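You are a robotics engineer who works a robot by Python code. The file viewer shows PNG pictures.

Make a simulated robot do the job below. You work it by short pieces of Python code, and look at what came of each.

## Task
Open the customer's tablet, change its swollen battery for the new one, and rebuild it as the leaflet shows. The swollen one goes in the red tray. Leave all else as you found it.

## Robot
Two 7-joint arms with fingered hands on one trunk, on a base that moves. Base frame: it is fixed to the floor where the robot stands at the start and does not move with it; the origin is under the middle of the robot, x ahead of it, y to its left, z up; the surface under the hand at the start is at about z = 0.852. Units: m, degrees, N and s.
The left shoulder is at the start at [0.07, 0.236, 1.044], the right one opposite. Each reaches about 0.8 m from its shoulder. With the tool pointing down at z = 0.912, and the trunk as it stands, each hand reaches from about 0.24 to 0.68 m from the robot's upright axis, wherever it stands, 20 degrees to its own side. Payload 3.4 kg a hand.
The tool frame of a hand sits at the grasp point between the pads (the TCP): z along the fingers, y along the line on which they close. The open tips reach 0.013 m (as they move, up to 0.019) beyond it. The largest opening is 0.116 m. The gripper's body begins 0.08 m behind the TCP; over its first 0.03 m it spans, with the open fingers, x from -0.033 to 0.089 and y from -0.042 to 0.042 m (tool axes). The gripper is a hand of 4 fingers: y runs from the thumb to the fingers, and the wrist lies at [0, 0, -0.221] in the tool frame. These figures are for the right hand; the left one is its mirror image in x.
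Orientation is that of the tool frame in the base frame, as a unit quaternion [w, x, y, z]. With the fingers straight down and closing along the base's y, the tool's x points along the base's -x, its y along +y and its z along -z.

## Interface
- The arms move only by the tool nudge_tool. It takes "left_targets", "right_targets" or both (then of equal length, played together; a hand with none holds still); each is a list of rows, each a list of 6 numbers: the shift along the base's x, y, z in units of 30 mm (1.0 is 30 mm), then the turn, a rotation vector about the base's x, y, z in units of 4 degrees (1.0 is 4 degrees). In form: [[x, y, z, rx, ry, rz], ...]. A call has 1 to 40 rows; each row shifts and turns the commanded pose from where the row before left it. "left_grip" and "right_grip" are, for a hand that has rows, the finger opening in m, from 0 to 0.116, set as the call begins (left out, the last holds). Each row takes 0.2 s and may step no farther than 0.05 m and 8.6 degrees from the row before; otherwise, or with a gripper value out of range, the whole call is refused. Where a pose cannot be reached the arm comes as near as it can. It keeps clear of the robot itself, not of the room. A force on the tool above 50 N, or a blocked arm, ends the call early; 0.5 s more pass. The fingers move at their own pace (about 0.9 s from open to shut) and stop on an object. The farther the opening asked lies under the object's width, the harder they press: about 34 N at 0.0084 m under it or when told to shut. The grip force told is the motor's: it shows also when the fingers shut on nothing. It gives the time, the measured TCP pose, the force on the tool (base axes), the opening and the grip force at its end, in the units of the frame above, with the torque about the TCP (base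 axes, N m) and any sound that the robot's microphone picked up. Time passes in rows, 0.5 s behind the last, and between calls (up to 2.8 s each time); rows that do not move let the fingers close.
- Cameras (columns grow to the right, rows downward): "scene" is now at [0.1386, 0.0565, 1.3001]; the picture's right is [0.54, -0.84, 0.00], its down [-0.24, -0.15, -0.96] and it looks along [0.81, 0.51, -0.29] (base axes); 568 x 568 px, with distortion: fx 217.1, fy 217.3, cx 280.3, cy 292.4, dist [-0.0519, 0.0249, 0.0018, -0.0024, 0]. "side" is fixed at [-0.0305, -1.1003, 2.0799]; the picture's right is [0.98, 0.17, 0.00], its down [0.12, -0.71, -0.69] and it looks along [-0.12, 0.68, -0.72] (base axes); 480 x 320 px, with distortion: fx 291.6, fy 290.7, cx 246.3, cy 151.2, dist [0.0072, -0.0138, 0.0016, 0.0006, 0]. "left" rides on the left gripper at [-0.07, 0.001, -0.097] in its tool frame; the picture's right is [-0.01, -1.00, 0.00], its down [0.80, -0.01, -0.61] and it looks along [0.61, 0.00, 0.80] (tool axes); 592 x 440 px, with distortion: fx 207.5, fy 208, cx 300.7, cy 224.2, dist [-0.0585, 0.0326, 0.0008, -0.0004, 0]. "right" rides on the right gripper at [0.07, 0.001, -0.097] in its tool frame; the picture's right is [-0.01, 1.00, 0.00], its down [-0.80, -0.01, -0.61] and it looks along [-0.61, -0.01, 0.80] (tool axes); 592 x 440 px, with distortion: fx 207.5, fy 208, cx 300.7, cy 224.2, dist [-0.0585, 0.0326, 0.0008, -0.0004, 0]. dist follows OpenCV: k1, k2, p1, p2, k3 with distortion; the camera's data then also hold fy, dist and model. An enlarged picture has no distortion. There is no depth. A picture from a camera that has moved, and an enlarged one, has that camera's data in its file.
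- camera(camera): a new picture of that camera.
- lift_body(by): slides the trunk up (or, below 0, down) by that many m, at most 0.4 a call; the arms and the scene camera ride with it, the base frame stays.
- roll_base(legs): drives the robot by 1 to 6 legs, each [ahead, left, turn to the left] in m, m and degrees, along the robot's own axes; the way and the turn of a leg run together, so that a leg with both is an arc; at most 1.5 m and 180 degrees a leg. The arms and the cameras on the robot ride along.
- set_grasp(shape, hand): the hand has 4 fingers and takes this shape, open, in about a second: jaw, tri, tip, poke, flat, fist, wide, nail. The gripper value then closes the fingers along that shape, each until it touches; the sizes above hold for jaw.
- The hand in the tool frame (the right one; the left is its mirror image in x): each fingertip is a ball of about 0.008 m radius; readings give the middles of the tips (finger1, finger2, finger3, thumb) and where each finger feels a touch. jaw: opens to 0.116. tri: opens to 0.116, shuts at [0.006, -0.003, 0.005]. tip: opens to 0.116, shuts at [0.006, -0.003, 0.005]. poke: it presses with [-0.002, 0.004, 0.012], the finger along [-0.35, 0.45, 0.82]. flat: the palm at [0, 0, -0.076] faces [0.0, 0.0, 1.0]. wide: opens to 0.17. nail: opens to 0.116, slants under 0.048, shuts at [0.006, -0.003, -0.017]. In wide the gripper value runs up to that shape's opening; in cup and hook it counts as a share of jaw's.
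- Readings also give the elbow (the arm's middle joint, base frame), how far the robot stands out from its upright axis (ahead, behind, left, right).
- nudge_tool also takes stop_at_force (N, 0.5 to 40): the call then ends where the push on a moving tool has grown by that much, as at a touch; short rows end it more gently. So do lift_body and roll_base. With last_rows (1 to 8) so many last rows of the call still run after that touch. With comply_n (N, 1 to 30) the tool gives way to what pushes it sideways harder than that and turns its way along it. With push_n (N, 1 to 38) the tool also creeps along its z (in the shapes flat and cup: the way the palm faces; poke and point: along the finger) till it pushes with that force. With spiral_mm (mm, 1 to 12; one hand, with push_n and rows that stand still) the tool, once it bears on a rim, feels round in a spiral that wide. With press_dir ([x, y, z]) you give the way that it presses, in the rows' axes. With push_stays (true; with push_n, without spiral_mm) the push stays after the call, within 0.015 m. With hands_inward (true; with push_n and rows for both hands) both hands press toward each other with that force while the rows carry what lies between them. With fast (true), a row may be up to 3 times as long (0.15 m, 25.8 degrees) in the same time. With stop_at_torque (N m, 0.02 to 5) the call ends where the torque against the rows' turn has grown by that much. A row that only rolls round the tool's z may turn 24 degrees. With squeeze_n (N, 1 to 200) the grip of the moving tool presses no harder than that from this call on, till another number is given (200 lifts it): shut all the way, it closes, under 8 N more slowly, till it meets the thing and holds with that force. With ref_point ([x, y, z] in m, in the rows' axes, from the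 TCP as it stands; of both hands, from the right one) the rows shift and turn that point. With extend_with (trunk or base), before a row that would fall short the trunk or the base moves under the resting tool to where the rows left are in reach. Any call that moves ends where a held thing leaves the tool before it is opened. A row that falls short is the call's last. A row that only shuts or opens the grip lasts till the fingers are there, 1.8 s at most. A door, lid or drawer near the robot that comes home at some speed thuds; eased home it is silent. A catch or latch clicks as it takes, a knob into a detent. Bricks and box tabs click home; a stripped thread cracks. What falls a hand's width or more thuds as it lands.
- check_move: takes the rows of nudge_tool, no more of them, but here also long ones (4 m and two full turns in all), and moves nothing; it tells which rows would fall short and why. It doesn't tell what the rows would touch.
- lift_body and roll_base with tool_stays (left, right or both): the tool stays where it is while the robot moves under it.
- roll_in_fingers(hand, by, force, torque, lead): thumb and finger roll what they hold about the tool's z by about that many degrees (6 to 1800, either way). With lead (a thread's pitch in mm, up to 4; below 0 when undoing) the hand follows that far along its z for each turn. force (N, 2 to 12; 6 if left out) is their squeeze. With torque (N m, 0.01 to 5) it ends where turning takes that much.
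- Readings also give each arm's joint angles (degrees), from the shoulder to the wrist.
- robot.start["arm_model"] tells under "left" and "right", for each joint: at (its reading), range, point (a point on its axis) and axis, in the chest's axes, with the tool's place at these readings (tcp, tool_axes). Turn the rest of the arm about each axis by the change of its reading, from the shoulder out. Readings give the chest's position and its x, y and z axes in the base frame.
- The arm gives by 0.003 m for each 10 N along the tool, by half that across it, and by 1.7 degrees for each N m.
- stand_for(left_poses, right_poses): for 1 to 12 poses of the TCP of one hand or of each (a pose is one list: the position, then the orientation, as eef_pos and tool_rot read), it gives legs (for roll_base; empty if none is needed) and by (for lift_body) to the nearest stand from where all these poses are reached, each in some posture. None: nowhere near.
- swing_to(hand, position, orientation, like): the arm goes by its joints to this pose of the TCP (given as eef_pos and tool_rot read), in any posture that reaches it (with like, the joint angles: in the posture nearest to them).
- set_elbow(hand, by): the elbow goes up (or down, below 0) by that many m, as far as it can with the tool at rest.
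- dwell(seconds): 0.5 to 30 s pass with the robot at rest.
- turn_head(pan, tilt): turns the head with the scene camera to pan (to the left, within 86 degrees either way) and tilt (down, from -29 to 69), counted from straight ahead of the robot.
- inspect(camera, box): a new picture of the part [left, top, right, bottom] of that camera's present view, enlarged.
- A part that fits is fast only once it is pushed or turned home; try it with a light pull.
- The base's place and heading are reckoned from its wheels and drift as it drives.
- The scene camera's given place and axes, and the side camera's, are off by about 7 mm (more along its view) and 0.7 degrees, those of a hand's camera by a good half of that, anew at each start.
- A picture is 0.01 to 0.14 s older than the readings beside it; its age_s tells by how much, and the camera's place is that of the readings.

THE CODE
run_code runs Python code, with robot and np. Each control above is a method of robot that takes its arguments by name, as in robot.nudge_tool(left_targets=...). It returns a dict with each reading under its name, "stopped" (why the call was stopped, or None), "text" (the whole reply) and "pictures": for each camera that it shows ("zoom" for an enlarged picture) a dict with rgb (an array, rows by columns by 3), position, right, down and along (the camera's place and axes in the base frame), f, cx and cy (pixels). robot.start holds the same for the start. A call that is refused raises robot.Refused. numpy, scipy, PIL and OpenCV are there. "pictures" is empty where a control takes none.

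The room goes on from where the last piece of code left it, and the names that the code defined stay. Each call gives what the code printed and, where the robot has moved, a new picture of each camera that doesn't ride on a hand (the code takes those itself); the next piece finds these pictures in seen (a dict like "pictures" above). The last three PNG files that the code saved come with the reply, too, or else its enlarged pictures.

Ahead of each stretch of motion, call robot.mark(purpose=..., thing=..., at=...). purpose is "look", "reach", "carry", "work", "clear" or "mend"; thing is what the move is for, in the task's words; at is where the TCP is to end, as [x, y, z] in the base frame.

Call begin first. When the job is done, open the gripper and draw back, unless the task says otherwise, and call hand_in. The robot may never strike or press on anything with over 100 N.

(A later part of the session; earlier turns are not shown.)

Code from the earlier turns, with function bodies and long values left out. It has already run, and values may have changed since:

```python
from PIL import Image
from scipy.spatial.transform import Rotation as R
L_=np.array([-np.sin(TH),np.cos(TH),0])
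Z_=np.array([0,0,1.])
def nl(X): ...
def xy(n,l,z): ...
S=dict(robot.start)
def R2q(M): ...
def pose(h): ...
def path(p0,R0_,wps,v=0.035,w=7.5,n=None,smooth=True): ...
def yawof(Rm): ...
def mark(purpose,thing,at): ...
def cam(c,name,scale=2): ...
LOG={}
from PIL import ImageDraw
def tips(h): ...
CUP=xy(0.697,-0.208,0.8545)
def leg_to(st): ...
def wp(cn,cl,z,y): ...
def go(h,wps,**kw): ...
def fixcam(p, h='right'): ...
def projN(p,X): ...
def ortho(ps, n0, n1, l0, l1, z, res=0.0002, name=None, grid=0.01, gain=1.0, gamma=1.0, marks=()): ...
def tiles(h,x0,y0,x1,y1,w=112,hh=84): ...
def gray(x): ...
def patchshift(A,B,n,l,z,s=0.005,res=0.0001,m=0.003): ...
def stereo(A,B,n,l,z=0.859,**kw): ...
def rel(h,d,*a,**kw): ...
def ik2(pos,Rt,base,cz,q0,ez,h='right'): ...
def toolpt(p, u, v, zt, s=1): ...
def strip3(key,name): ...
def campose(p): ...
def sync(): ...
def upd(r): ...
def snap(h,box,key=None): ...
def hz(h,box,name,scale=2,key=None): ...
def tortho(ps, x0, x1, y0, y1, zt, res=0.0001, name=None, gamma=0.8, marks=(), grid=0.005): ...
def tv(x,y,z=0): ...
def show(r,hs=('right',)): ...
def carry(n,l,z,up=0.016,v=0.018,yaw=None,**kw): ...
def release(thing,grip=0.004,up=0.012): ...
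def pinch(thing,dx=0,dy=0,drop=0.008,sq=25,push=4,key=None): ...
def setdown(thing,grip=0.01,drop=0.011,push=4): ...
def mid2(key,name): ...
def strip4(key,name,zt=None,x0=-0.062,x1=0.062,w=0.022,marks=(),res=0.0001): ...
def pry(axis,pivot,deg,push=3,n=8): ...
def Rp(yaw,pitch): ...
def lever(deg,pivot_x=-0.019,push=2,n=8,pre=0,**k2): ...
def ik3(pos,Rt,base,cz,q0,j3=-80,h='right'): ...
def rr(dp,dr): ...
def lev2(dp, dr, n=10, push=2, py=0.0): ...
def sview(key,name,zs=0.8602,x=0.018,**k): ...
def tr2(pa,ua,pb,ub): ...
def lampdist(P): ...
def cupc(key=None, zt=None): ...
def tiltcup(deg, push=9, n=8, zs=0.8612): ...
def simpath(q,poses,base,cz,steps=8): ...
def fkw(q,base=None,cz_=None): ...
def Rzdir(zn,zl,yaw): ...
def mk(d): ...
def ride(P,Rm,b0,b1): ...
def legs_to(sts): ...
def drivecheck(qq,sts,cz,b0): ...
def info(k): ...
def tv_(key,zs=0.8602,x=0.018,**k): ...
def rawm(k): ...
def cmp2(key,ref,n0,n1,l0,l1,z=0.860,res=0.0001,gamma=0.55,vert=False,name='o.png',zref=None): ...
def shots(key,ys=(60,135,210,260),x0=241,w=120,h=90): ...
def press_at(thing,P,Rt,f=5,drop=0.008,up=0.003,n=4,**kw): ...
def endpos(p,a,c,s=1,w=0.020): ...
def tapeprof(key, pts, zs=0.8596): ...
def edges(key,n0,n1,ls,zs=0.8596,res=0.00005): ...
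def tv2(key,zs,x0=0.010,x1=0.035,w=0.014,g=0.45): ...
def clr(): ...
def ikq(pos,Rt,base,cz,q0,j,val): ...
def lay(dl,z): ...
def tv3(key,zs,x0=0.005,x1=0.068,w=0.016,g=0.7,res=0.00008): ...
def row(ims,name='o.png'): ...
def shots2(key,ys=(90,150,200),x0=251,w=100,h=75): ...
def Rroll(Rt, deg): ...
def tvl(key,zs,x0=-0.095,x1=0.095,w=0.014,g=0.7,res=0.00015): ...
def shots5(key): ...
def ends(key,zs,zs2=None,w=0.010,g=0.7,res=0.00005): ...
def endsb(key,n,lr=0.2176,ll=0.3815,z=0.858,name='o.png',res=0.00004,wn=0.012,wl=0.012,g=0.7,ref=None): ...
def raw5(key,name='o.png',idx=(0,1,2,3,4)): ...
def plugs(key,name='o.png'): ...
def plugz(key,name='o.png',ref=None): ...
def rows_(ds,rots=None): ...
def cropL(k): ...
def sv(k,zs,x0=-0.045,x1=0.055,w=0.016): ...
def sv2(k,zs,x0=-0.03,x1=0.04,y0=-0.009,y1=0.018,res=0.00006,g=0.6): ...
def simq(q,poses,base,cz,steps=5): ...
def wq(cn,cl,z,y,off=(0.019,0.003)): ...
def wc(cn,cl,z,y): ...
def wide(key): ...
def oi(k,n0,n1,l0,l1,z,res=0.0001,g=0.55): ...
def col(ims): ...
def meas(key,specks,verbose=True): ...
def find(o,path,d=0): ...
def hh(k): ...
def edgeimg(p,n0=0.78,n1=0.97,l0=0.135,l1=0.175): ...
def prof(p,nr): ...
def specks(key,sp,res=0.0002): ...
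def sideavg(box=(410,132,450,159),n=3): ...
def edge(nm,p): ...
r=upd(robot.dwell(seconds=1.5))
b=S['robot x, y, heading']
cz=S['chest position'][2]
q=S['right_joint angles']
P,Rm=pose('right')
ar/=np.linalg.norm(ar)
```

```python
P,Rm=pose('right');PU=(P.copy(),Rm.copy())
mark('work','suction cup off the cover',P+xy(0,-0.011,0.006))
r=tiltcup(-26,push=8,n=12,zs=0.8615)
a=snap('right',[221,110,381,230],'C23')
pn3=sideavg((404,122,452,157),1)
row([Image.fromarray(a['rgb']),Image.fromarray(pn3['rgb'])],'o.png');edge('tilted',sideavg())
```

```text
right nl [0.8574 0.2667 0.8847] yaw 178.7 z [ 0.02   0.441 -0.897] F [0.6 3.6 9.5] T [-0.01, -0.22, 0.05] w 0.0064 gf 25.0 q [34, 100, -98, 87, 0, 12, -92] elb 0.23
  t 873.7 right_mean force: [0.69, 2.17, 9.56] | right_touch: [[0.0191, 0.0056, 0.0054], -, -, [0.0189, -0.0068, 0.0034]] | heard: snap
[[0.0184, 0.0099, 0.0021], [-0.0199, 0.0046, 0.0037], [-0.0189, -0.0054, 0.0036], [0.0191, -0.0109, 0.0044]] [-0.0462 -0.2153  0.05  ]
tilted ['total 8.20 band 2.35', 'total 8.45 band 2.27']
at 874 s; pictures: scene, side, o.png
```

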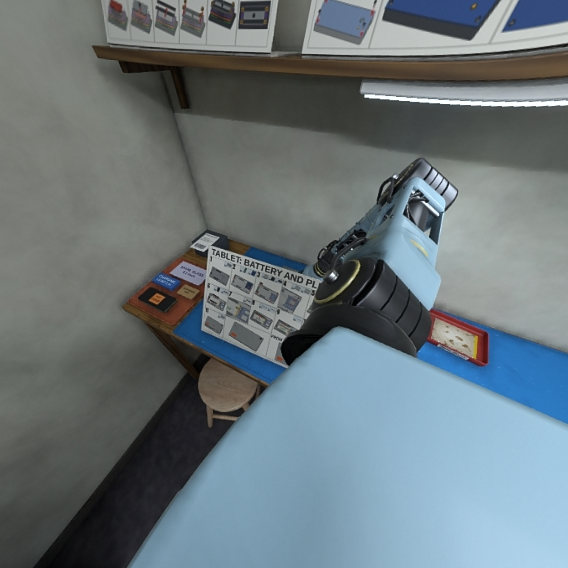

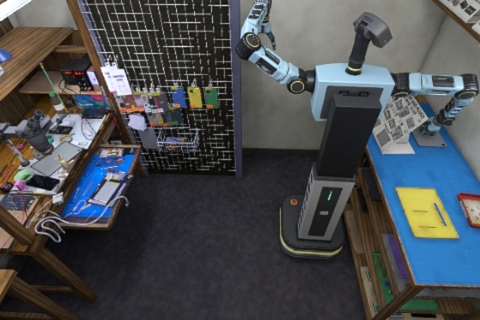

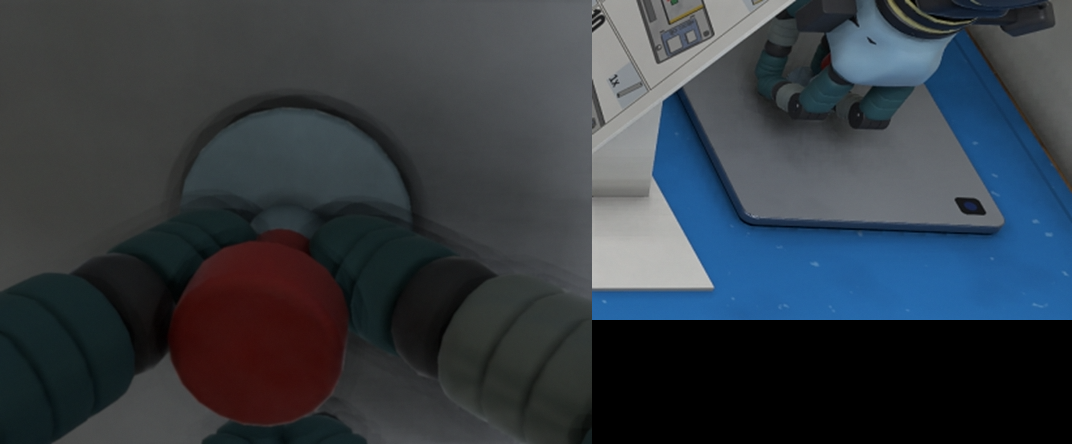

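```python
mark('clear','cover',pose('right')[0]+0.009*Z_)
r=rel('right',0.0005*L_+0.002*Z_,3,hold=2)
for i in range(3):
    if 'pop' in r['text']: break
    r=rel('right',0.0001*L_+0.0016*Z_,3,hold=2)
    if nl(np.array(S['right_mean force']))[2]<0.4: break
edge('now',sideavg())
```

```text
right nl [0.8575 0.2673 0.885 ] yaw 178.6 z [ 0.016  0.441 -0.898] F [0.7 1.2 6.2] T [-0.04, -0.15, 0.05] w 0.0064 gf 24.6 q [34, 100, -98, 87, 0, 12, -91] elb 0.23
  t 874.8 right_mean force: [-0.06, 2.05, 5.36] | right_touch: [[0.0187, 0.0061, 0.0045], -, -, [0.0195, -0.0073, 0.0029]]
right nl [0.857  0.267  0.8864] yaw 178.5 z [ 0.016  0.439 -0.898] F [1.2 0.2 5.5] T [-0.05, -0.07, 0.0] w 0.007 gf 25.5 q [33, 100, -97, 88, -1, 12, -91] elb 0.23
  t 875.9 right_mean force: [0.23, -0.06, 5.45] | right_touch: [[0.0181, 0.0065, 0.0036], -, -, [0.0181, -0.0049, 0.0028]]
right nl [0.8573 0.266  0.888 ] yaw 178.4 z [ 0.014  0.439 -0.898] F [1.2 0.3 3.9] T [-0.03, -0.09, -0.02] w 0.0071 gf 25.0 q [33, 101, -97, 88, -1, 12, -90] elb 0.24
  t 877.2 right_mean force: [0.0, -0.58, 3.55] | right_touch: [[0.0185, 0.0067, 0.0041], -, -, [0.0184, -0.0045, 0.0026]]
right nl [0.8576 0.2663 0.8884] yaw 178.4 z [ 0.014  0.439 -0.898] F [-0.3 -1.5  3.1] T [-0.07, -0.07, -0.06] w 0.0068 gf 25.2 q [33, 101, -96, 88, -1, 12, -90] elb 0.23
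  t 878.3 right_mean force: [0.16, -0.1, 3.3] | right_touch: [[0.0185, 0.0081, 0.0042], -, -, [0.0187, -0.004, 0.0033]]
now ['total 8.21 band 2.35', 'total 8.46 band 2.26']
at 878 s; pictures: scene, side, 2921_zoom.png, 2922_zoom.png, 2923_zoom.png
```

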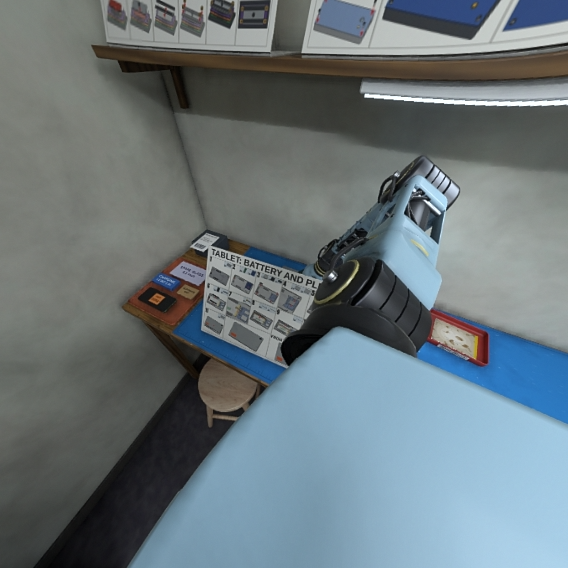

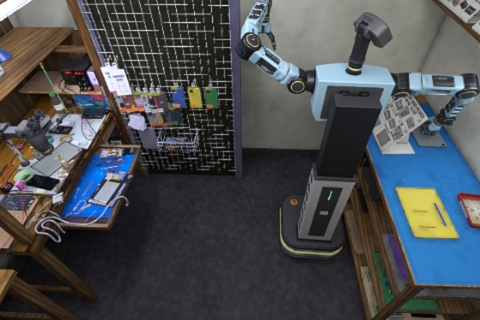

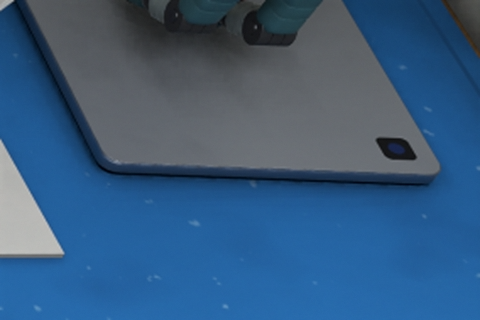

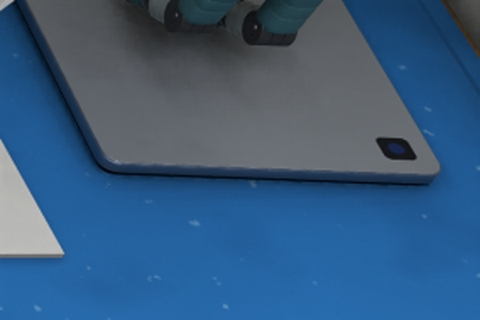

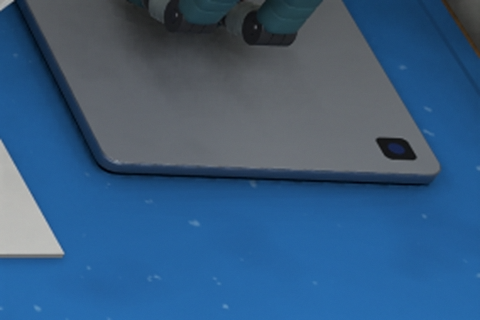

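```python
for i in range(3):
    r=rel('right',0.003*Z_,4,hold=2)
    if 'pop' in r['text'] or nl(np.array(S['right_mean force']))[2]<0.5: break
pn3=sideavg();edge('now',pn3)
a=snap('right',[221,110,381,230],'C24')
row([Image.fromarray(a['rgb']),Image.fromarray(sideavg((404,122,452,157),1)['rgb'])],'o.png')
```

```text
right nl [0.8587 0.2665 0.8902] yaw 178.2 z [ 0.013  0.439 -0.899] F [ 0.2  0.7 -0.4] T [-0.01, 0.03, -0.01] w 0.0067 gf 24.7 q [32, 101, -96, 88, -2, 13, -89] elb 0.24
  t 879.6 right_mean force: [0.01, 0.33, 0.02] | right_touch: [[0.0186, 0.0077, 0.0044], -, -, [0.0193, -0.004, 0.0039]] | heard: pop
now ['total 8.33 band 2.38', 'total 8.52 band 2.27']
at 880 s; pictures: scene, side, o.png
```

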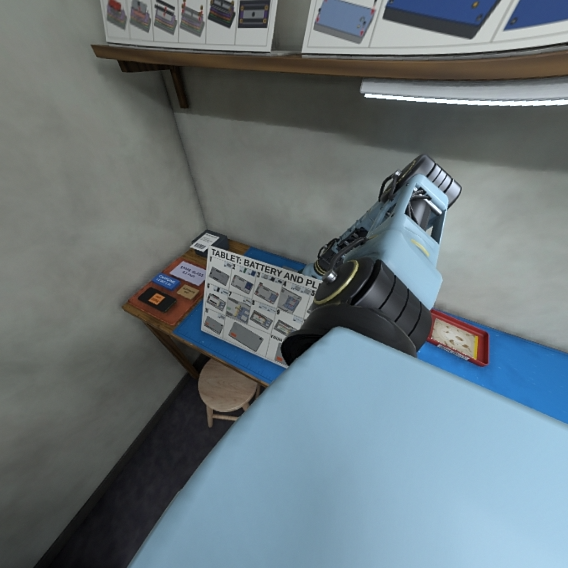

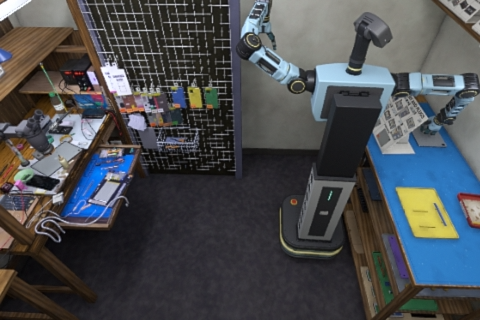

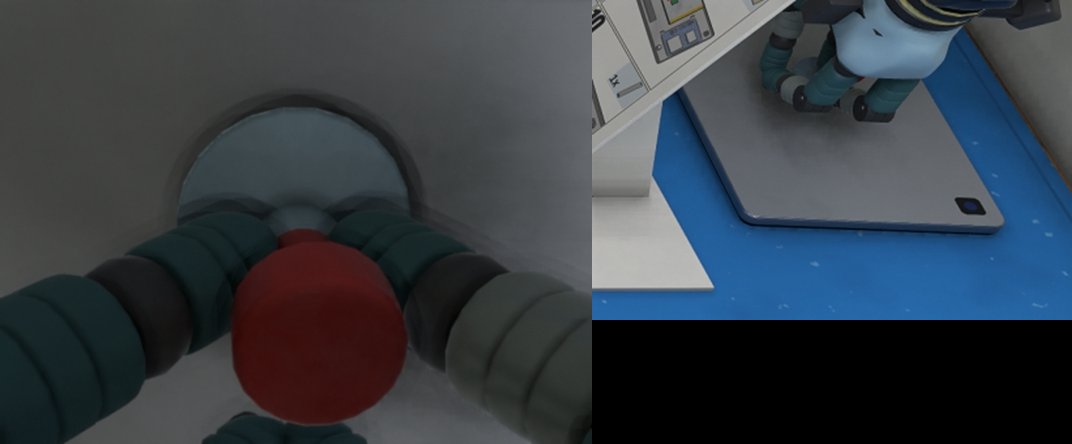

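```python
wide('C25')
for k in LOG:
    if k[0] in 'snkuvwdet' or k.startswith('B') or k.endswith('_'):
        v=LOG[k];v=v if isinstance(v,list) else [v];ps=v[0].get('pose')
        if ps is not None: print(k,len(v),nl(ps[0]).round(3),round(yawof(ps[1])),nl(ps[1][:,2]).round(2)[:2],end=' | ')
```

```text
t0 12 [0.876 0.257 0.96 ] 179 [-0.01 -0.01] | t1 12 [0.876 0.212 0.886] 179 [-0.  0.] | t2 9 [0.915 0.297 0.875] 89 [-0.  0.] | t3 9 [0.913 0.273 0.895] 89 [ 0. -0.] | t4 16 [0.925 0.302 0.883] 89 [-0.  0.] | s1 5 [0.925 0.302 0.883] 89 [-0.  0.] | s2 4 [0.929 0.301 0.856] 89 [ 0. -0.] | s3 4 [0.927 0.301 0.851] 90 [0. 0.] | s4 4 [0.928 0.301 0.855] 90 [0. 0.] | s5 1 [0.929 0.328 0.853] 89 [ 0.   -0.04] | s6 1 [0.93  0.326 0.851] 89 [ 0.01 -0.04] | s7 4 [0.929 0.327 0.855] 89 [ 0.   -0.04] | s8 1 [0.929 0.327 0.855] 89 [ 0.   -0.04] | s9 1 [0.929 0.327 0.851] 90 [ 0.09 -0.04] | s10 1 [0.93  0.327 0.848] 89 [ 0.18 -0.04] | s11 4 [0.93  0.366 0.857] 90 [-0.  0.] | s12 4 [0.932 0.364 0.85 ] 90 [-0.  0.] | s12m 2 [0.932 0.364 0.85 ] 90 [-0.  0.] | s13 4 [0.932 0.364 0.851] 90 [ 0.   -0.03] | s14 4 [0.934 0.363 0.854] 90 [0.   0.05] | s15 4 [0.934 0.363 0.852] 90 [0.   0.05] | s15m 2 [0.934 0.363 0.852] 90 [0.   0.05] | s16m 2 [0.934 0.363 0.852] 90 [0.   0.05] | s16 4 [0.934 0.362 0.849] 89 [ 0.   -0.06] | s17m 2 [0.935 0.362 0.849] 89 [ 0.   -0.06] | s18 4 [0.937 0.362 0.849] 90 [ 0.1  -0.12] | s18m 2 [0.937 0.362 0.849] 90 [ 0.1  -0.12] | s19 5 [0.936 0.363 0.863] 90 [ 0.09 -0.12] | s20 6 [0.936 0.363 0.863] 90 [ 0.09 -0.12] | s21 6 [ 0.86  -0.025  0.968] 90 [0.   0.03] | n1 4 [0.823 0.366 0.858] 90 [-0.    0.05] | n2 4 [0.823 0.368 0.85 ] 89 [0.   0.05] | n2m 2 [0.823 0.368 0.85 ] 89 [0.   0.05] | n3 4 [0.822 0.367 0.851] 89 [-0.07 -0.08] | n3m 2 [0.822 0.367 0.851] 89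 [-0.07 -0.08] | n4 4 [0.824 0.366 0.851] 88 [-0.08 -0.14] | n4m 2 [0.824 0.366 0.851] 88 [-0.08 -0.14] | n5 4 [0.824 0.365 0.858] 88 [-0.08 -0.14] | n6m 2 [0.824 0.305 0.945] 89 [-0.01 -0.04] | n7 4 [0.855 0.065 0.852] 89 [0.01 0.05] | k1 4 [0.816 0.38  0.859] 179 [-0.09 -0.  ] | k2 4 [0.815 0.379 0.853] 179 [-0.09 -0.  ] | k2m 2 [0.815 0.379 0.853] 179 [-0.09 -0.  ] | k3m 2 [0.815 0.38  0.853] 179 [-0.09  0.03] | k4 4 [0.816 0.38  0.852] 179 [0.05 0.02] | k4m 2 [0.816 0.38  0.852] 179 [0.05 0.02] | k5 4 [0.837 0.358 0.856] 269 [ 0.03 -0.05] | k6 4 [0.835 0.362 0.85 ] 269 [ 0.03 -0.05] | k6m 2 [0.835 0.362 0.85 ] 269 [ 0.03 -0.05] | k7 4 [0.837 0.363 0.851] 269 [ 0.03 -0.05] | k7m 2 [0.837 0.363 0.851] 269 [ 0.03 -0.05] | k8 4 [0.835 0.365 0.852] 269 [ 0.03 -0.05] | k8m 2 [0.835 0.365 0.852] 269 [ 0.03 -0.05] | k9 4 [0.835 0.366 0.85 ] 269 [ 0.03 -0.05] | k9m 2 [0.835 0.366 0.85 ] 269 [ 0.03 -0.05] | k10 4 [0.835 0.365 0.849] 269 [ 0.07 -0.05] | k10z 1 [0.835 0.365 0.849] 269 [ 0.07 -0.05] | k11 4 [0.835 0.367 0.848] 268 [0.06 0.06] | k11z 1 [0.835 0.367 0.848] 268 [0.06 0.06] | k12 4 [0.835 0.367 0.85 ] 268 [0.03 0.12] | k12z 1 [0.835 0.367 0.85 ] 268 [0.03 0.12] | k13 4 [0.834 0.369 0.854] 268 [-0.    0.19] | k13z 1 [0.834 0.369 0.854] 268 [-0.    0.19] | k14 4 [0.838 0.368 0.857] 268 [-0.    0.15] | k14z 1 [0.838 0.368 0.857] 268 [-0.    0.15] | k15 4 [0.832 0.368 0.854] 271 [-0.01  0.22] | k15z 1 [0.832 0.368 0.854] 271 [-0.01  0.22] | k16 4 [0.832 0.368 0.854] 271 [-0.01  0.22] | k17 4 [0.823 0.365 0.858] 273 [ 0.   -0.04] | k18 4 [0.823 0.362 0.852] 273 [ 0.   -0.04] | k19 4 [0.822 0.361 0.863] 273 [ 0.   -0.04] | k20 4 [0.822 0.361 0.863] 273 [ 0.   -0.04] | k21 4 [0.792 0.381 0.86 ] 181 [-0.1 -0. ] | k22 4 [0.791 0.379 0.853] 181 [-0.09 -0.  ] | k23 4 [0.792 0.378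 0.863] 181 [-0.09  0.  ] | k24 4 [ 0.816 -0.125  0.852] 181 [-0.06 -0.  ] | B1 12 [0.877 0.236 0.905] 269 [-0.   -0.11] | B2 9 [0.861 0.303 0.893] 179 [-0. -0.] | B3 6 [ 0.886 -0.296  0.907] 173 [-0.01 -0.  ] | nb1 1 [ 0.655 -0.336  0.943] 0 [ 0. -0.] | nb2 1 [ 0.645 -0.339  0.898] 359 [0.   0.01] | nb3 1 [ 0.644 -0.338  0.923] 359 [0.   0.01] | nb4 1 [0.868 0.295 0.923] 178 [0. 0.] | nb4t 12 [0.868 0.295 0.923] 178 [0. 0.] | nb5 12 [0.86  0.303 0.886] 178 [ 0. -0.] | nb6 12 [0.86  0.302 0.882] 178 [ 0. -0.] | nb7 12 [0.861 0.302 0.88 ] 178 [ 0. -0.] | nb8 12 [0.86  0.303 0.879] 178 [ 0.01 -0.  ] | u1 4 [ 0.818 -0.124  0.853] 181 [-0.05 -0.  ] | u2 4 [ 0.817 -0.123  0.844] 181 [-0.05 -0.  ] | u3 4 [ 0.817 -0.122  0.851] 181 [-0.05 -0.  ] | u4 1 [0.845 0.379 0.905] 178 [-0.05  0.  ] | u4t 6 [0.845 0.379 0.905] 178 [-0.05  0.  ] | u5 4 [0.818 0.379 0.859] 178 [-0.07 -0.  ] | u6 4 [0.814 0.381 0.855] 178 [-0.07 -0.  ] | u7 4 [0.818 0.381 0.867] 178 [-0.07  0.  ] | u8 4 [0.813 0.383 0.865] 178 [-0.07 -0.  ] | u9 4 [0.812 0.384 0.853] 178 [-0.07 -0.  ] | u10 4 [0.812 0.383 0.86 ] 178 [-0.07  0.  ] | u11 4 [0.845 0.382 0.851] 178 [-0.06  0.  ] | u12 4 [0.826 0.38  0.852] 179 [-0.06  0.  ] | v1 4 [0.854 0.065 0.85 ] 88 [0.   0.06] | v2 1 [0.856 0.011 0.957] 88 [0.01 0.05] | v3 1 [0.823 0.332 0.934] 88 [0.   0.05] | v3t 6 [0.823 0.332 0.934] 88 [0.   0.05] | v4 8 [0.82  0.332 0.916] 89 [-0.    0.05] | v5 8 [0.82  0.35  0.899] 88 [0.   0.05] | v6 8 [0.821 0.37  0.868] 89 [0.   0.05] | v7 8 [0.82  0.373 0.861] 89 [0.   0.05] | v8 8 [0.818 0.373 0.852] 89 [0.   0.05] | v9 8 [0.817 0.374 0.857] 89 [0.   0.05] | v10 8 [0.819 0.297 0.85 ] 88 [ 0. -0.] | w1 4 [ 0.93  -0.078  0.851] 3 [0.05 0.  ] | w2 1 [ 0.877 -0.078  0.955] 3 [0.05 0.  ] | w3 1 [0.934 0.283 0.967] 88 [-0.    0.05] |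 w3t 6 [0.934 0.283 0.967] 88 [-0.    0.05] | w4 6 [0.933 0.308 0.939] 89 [0.   0.05] | w5 6 [0.933 0.336 0.925] 88 [-0.    0.05] | w6 6 [0.934 0.327 0.925] 89 [-0.    0.05] | w7 6 [0.934 0.329 0.919] 89 [-0.    0.05] | w8 6 [0.935 0.338 0.912] 89 [0.   0.05] | w9 8 [0.935 0.344 0.902] 89 [0.01 0.05] | w10 8 [0.933 0.33  0.916] 89 [-0.    0.05] | w11 8 [0.935 0.343 0.901] 89 [0.   0.06] | w12 8 [0.935 0.365 0.859] 89 [0.   0.05] | w13 8 [0.935 0.366 0.857] 89 [0.   0.05] | w14 8 [0.935 0.292 0.851] 88 [0.01 0.  ] | d1 3 [0.831 0.051 0.848] 89 [-0.    0.01] | d2 3 [0.835 0.051 0.855] 89 [-0.    0.01] | d3 3 [0.869 0.265 0.855] 89 [-0.15  0.01] | d4 3 [0.863 0.267 0.855] 88 [-0.01  0.01] | d5 3 [0.865 0.266 0.852] 88 [-0.    0.01] | d6 3 [0.865 0.265 0.851] 88 [-0.    0.01] | d7 3 [0.864 0.265 0.85 ] 88 [-0.    0.01] | d8 3 [0.864 0.265 0.85 ] 88 [-0.    0.01] | d9 3 [0.863 0.266 0.859] 88 [-0.    0.01] | d10 3 [0.864 0.236 0.861] 88 [0.   0.07] | d11 3 [0.862 0.238 0.852] 88 [0.01 0.07] | e1 5 [0.884 0.019 0.85 ] 86 [-0.01  0.01] | e2 5 [0.882 0.019 0.855] 86 [-0.01  0.  ] | e3 5 [0.884 0.293 0.855] 88 [0. 0.] | e4 5 [0.885 0.291 0.854] 89 [0. 0.] | e5 5 [0.886 0.291 0.852] 89 [0. 0.] | e6 5 [0.886 0.291 0.848] 89 [0. 0.] | e7 5 [0.885 0.292 0.848] 89 [0. 0.] | e8 5 [0.885 0.292 0.848] 89 [0. 0.] | e9 5 [0.885 0.291 0.849] 89 [0. 0.] | e10 5 [0.885 0.29  0.856] 89 [0. 0.] | h1_ 5 [0.911 0.023 0.853] 88 [ 0. -0.] | h2_ 5 [0.911 0.021 0.855] 89 [ 0. -0.] | h3_ 5 [0.899 0.29  0.855] 89 [-0. -0.] | h4_ 5 [0.901 0.292 0.852] 88 [-0. -0.] | h5_ 5 [0.9   0.291 0.85 ] 88 [-0.  0.] | h6_ 5 [0.9   0.292 0.85 ] 88 [-0. -0.] | h7_ 5 [0.901 0.292 0.849] 88 [-0. -0.] | h8_ 5 [0.9   0.292 0.849] 88 [-0.  0.] | h9_ 5 [0.9   0.292 0.849] 88 [-0.01  0.  ] | h10_ 5 [0.9  0.29 0.85] 88 [-0.01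  0.  ] | h11_ 5 [0.899 0.29  0.856] 88 [-0. -0.] |
at 880 s; pictures: 2960_zoom.png, 2961_zoom.png, 2962_zoom.png
```

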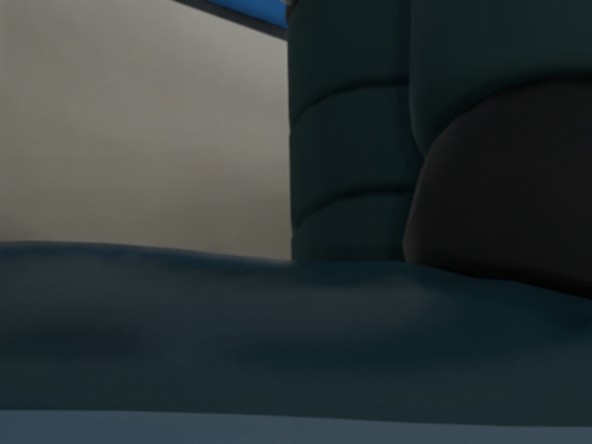

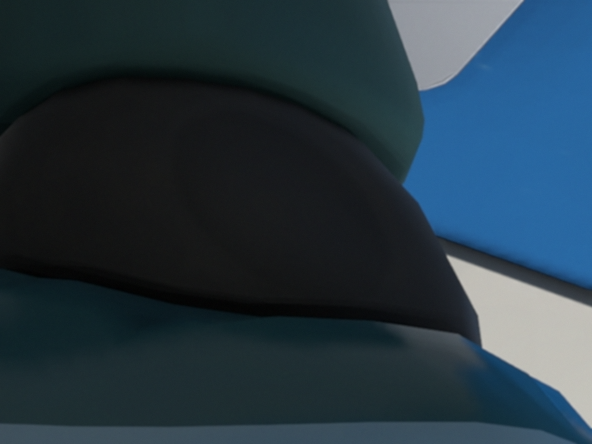

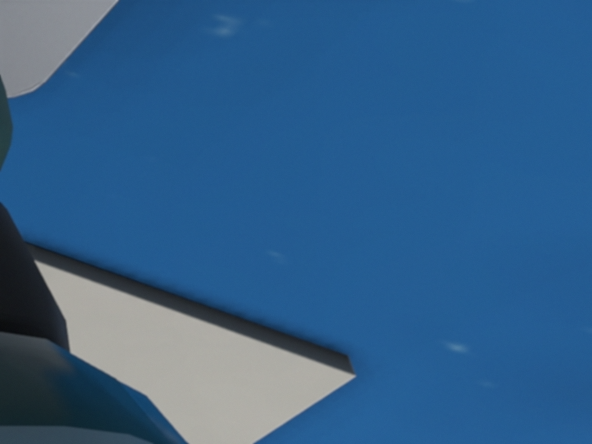

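```python
def gam(a,g=0.5): return Image.fromarray((255*(a/255)**g).astype(np.uint8))
def o2(k,n0,n1,l0,l1,z=0.858,res=0.0001,g=0.45):
    p=LOG[k];p=p if isinstance(p,list) else [p]
    ortho(p,n0,n1,l0,l1,z,res,'tmp.bmp',gamma=g,grid=0.005);im=Image.open('tmp.bmp').copy();ImageDraw.Draw(im).text((40,30),k,fill=(255,0,0));return im
col([row_ for row_ in [o2('t4',0.905,0.955,0.24,0.395),o2('w14',0.909,0.959,0.243,0.398)]]).save('o.png')
col([o2('t0',0.785,0.88,0.325,0.40),o2('F1',0.79,0.885,0.329,0.404)]).resize((600,1520)).save('o2.png')
col([o2('n1',0.79,0.845,0.27,0.40),o2('v9',0.794,0.849,0.273,0.403),o2('v10',0.794,0.849,0.273,0.403)]).save('o3.png')
```

```text
at 880 s; pictures: o.png, o2.png, o3.png
```

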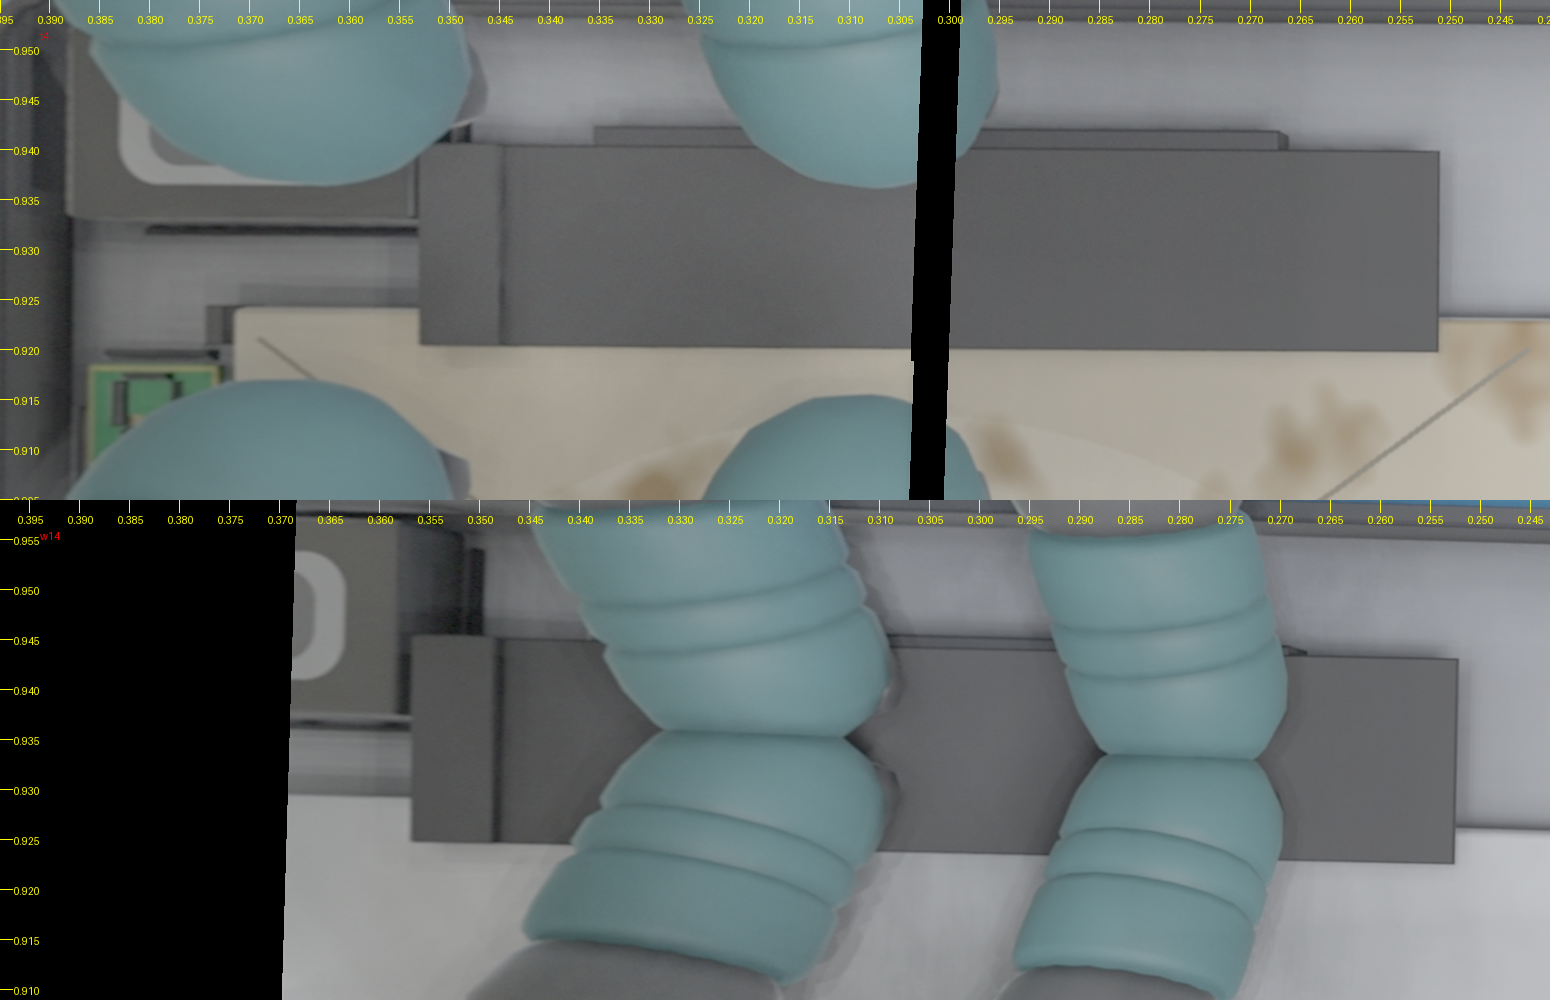

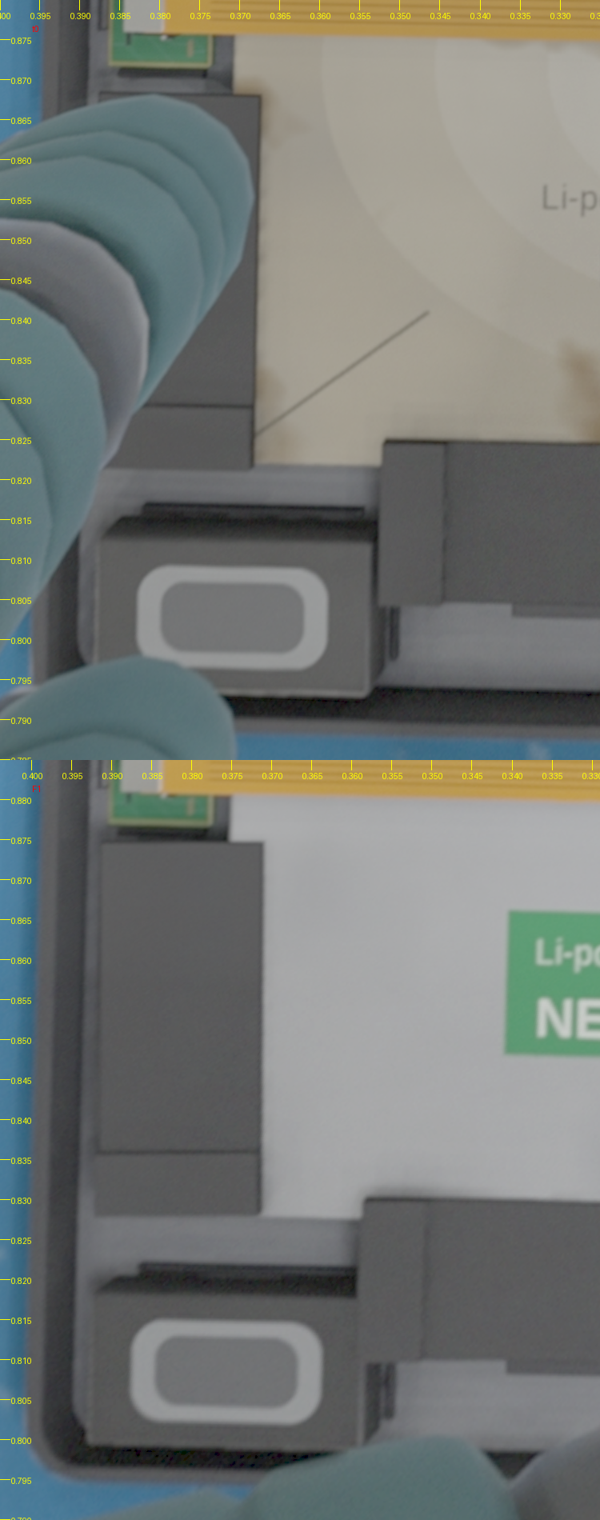

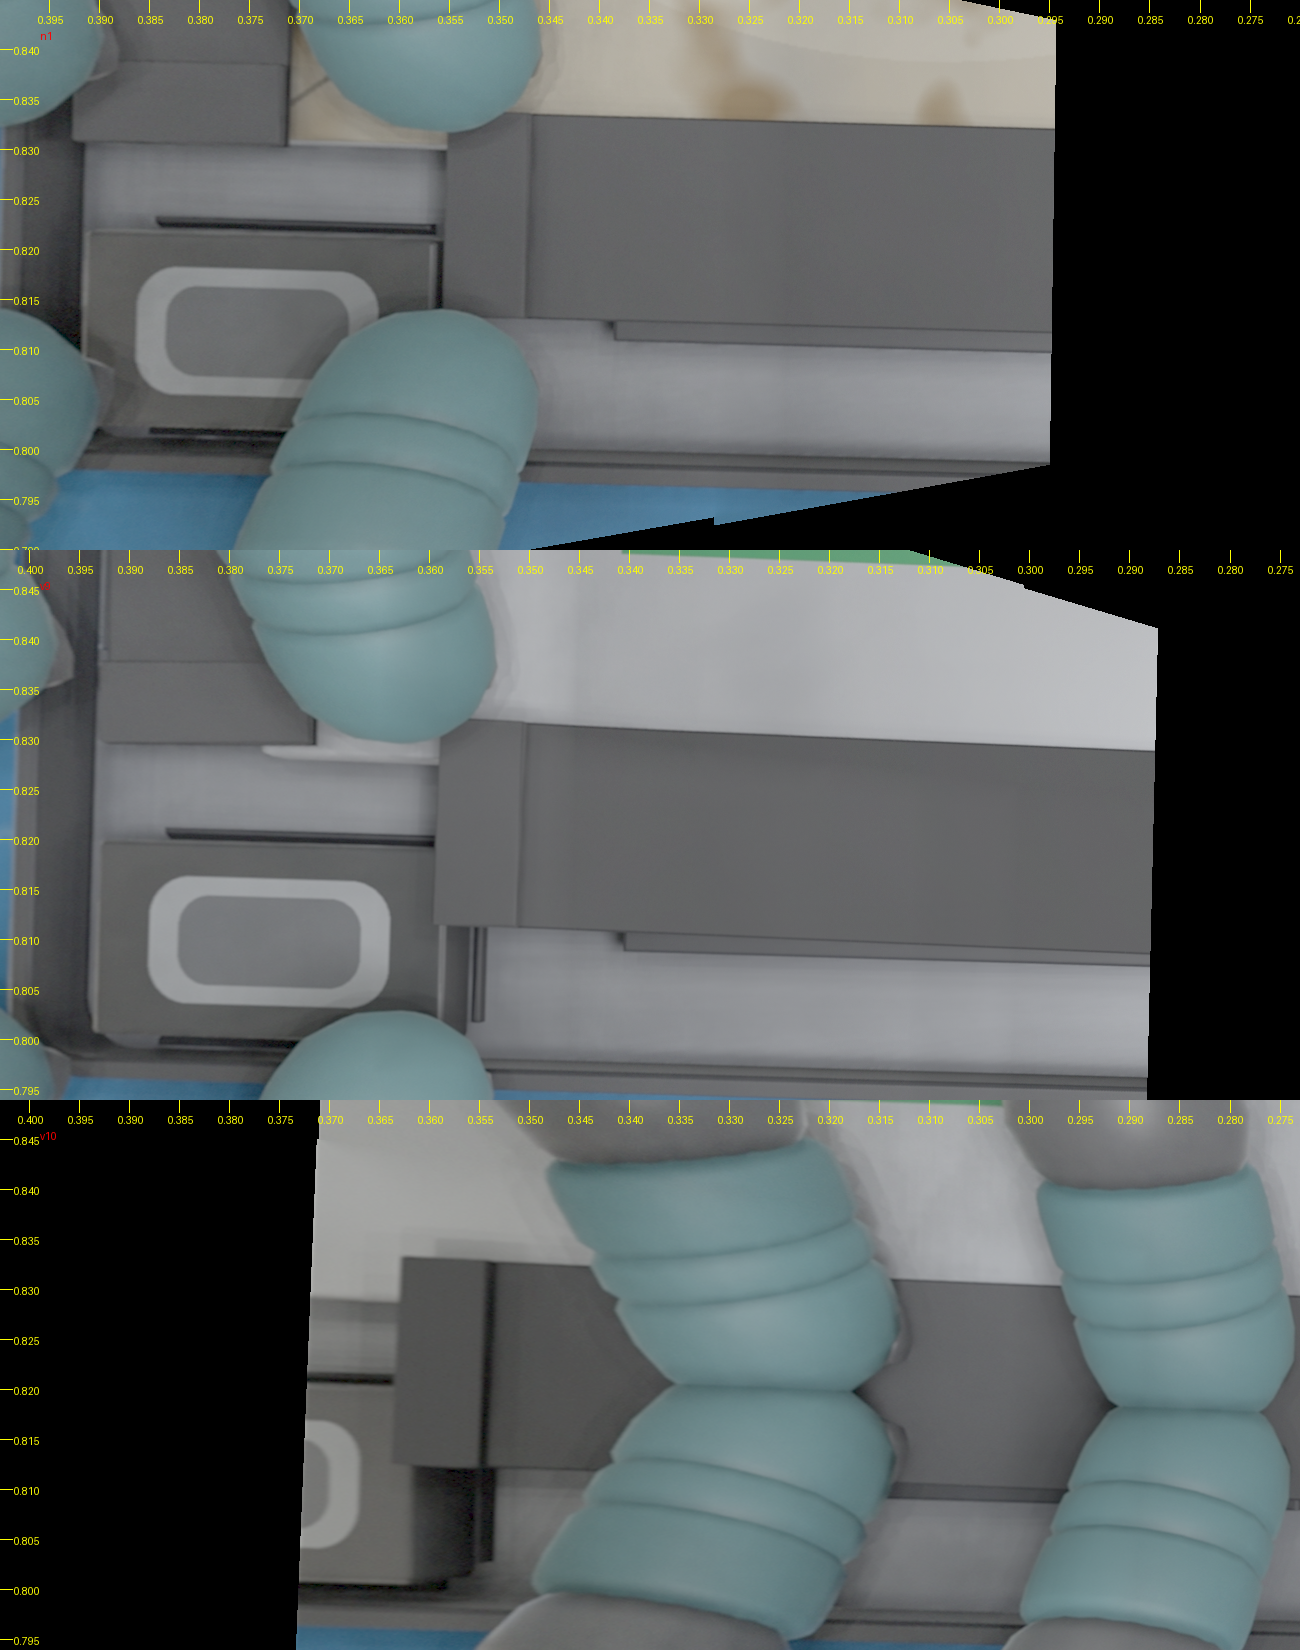

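```python
mark('mend','cover',pose('right')[0]-0.003*Z_)
for f in (1.5,2.5,3.5,5,7):
    r=upd(robot.nudge_tool(right_targets=[[0]*6]*6,push_n=f,press_dir=[0,0,-1]));show(r)
    if 'snap' in r['text']: break
edge('pressed',sideavg())
r=upd(robot.dwell(seconds=1.0));show(r)
Image.new('RGB',(8,8)).save('o.png')
```

```text
right nl [0.8571 0.267  0.8879] yaw 178.2 z [ 0.013  0.439 -0.898] F [ 0.1 -0.2  0.7] T [-0.02, 0.01, -0.03] w 0.0062 gf 24.7 q [32, 101, -96, 88, -1, 13, -90] elb 0.24
  t 881.1 right_mean force: [-0.06, 0.07, -0.1] | right_touch: [[0.0181, 0.0081, 0.0043], -, -, [0.0183, -0.0041, 0.0032]]
right nl [0.857  0.2666 0.8877] yaw 178.3 z [ 0.013  0.439 -0.898] F [ 0.2 -0.3  1.7] T [-0.01, -0.05, 0.0] w 0.0062 gf 25.0 q [33, 101, -96, 88, -1, 13, -90] elb 0.24
  t 882.5 right_mean force: [-0.05, 0.49, 1.88] | right_touch: [[0.0193, 0.0079, 0.0037], -, -, [0.0188, -0.0034, 0.003]] | heard: snap
pressed ['total 8.20 band 2.34', 'total 8.48 band 2.26']
right nl [0.857  0.2666 0.8877] yaw 178.3 z [ 0.013  0.439 -0.898] F [-0.2  0.7  1.5] T [-0.03, -0.06, 0.03] w 0.0062 gf 25.0 q [33, 101, -96, 88, -1, 13, -90] elb 0.24
  t 883.5 right_mean force: [0.06, 0.61, 2.0] | right_touch: [[0.0189, 0.0081, 0.0044], -, -, [0.0187, -0.0036, 0.0026]]
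at 884 s; pictures: scene, side, o.png
```

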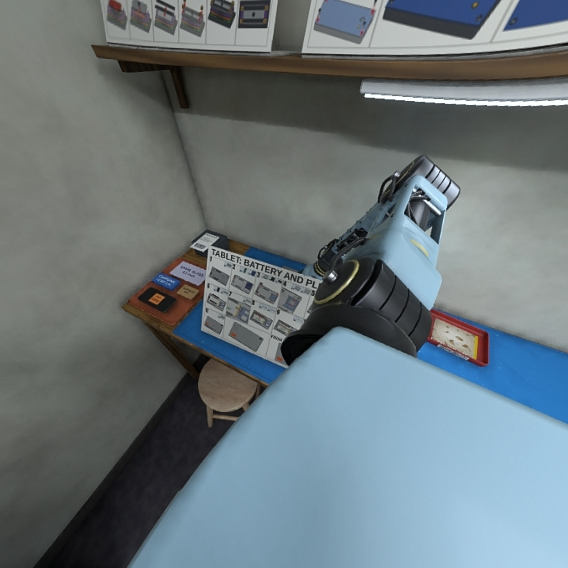

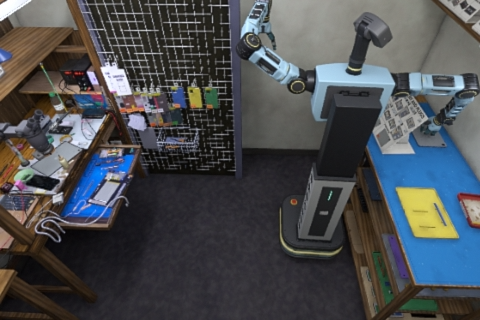

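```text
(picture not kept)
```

```python
for i in range(4):
    r=rel('right',0.0008*Z_,2,hold=4)
    if 'pop' in r['text']: break
edge('now',sideavg())
Image.new('RGB',(8,8)).save('o.png')
```

```text
right nl [0.857  0.2666 0.8876] yaw 178.3 z [ 0.013  0.439 -0.898] F [0.4 1.1 1.5] T [-0.02, -0.04, -0.02] w 0.0064 gf 25.4 q [33, 101, -96, 88, -1, 13, -90] elb 0.24
  t 884.9 right_mean force: [-0.1, 0.47, 1.39] | right_touch: [[0.0181, 0.0075, 0.0037], -, -, [0.0192, -0.0039, 0.0026]]
right nl [0.859  0.2653 0.8883] yaw 178.3 z [ 0.013  0.439 -0.898] F [-0.1  0.3 -0.1] T [0.0, 0.03, -0.04] w 0.0059 gf 24.9 q [33, 101, -96, 88, -1, 13, -90] elb 0.24
  t 886.2 right_mean force: [0.05, 0.16, 0.14] | right_touch: [[0.0188, 0.0072, 0.0037], -, -, [0.0196, -0.0039, 0.0023]] | heard: pop
now ['total 8.31 band 2.37', 'total 8.49 band 2.26']
at 886 s; pictures: scene, side, o.png
```

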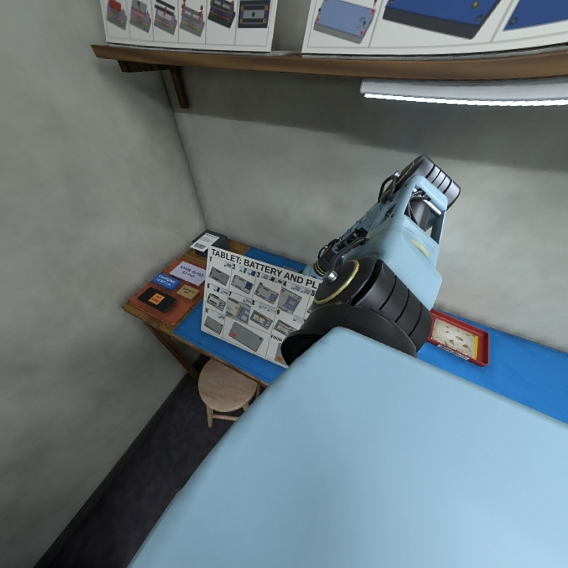

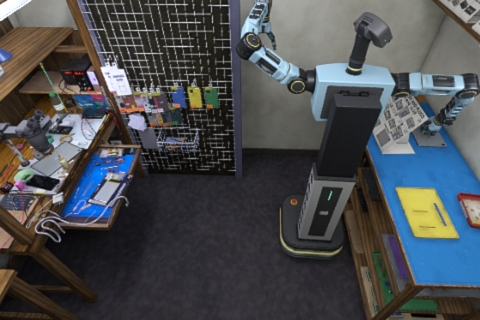

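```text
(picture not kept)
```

```python
def wide2(key): LOG[key]=[snap('right',[x,y,x+100,y+75]) for y in (0,60,120,180,240,300) for x in (0,80,160,240,320,400,490)]
wide2('D1');s1_=sideavg((404,126,452,158),6)
r=upd(robot.nudge_tool(right_targets=[[0]*6]*6,push_n=3.5,press_dir=[0,0,-1]));show(r)
wide2('D2');s2_=sideavg((404,126,452,158),6)
ortho(LOG['D1'],0.70,0.99,0.06,0.52,0.8535,0.00035,'o.png',gamma=0.6)
d=np.abs(s1_['rgb'].astype(float)-s2_['rgb']).sum(2);Image.fromarray(np.clip(d*6,0,255).astype(np.uint8)).resize((960,640)).save('o2.png')
```

```text
right nl [0.8587 0.2663 0.8874] yaw 178.4 z [ 0.014  0.441 -0.897] F [0.3 2.2 3.1] T [-0.02, -0.04, 0.02] w 0.0063 gf 25.4 q [33, 101, -97, 88, -1, 12, -90] elb 0.24
  t 887.8 right_mean force: [0.08, 0.7, 2.45] | right_touch: [[0.0198, 0.0072, 0.0043], -, -, [0.0194, -0.0047, 0.0035]] | heard: snap
at 888 s; pictures: scene, side, o.png, o2.png
```

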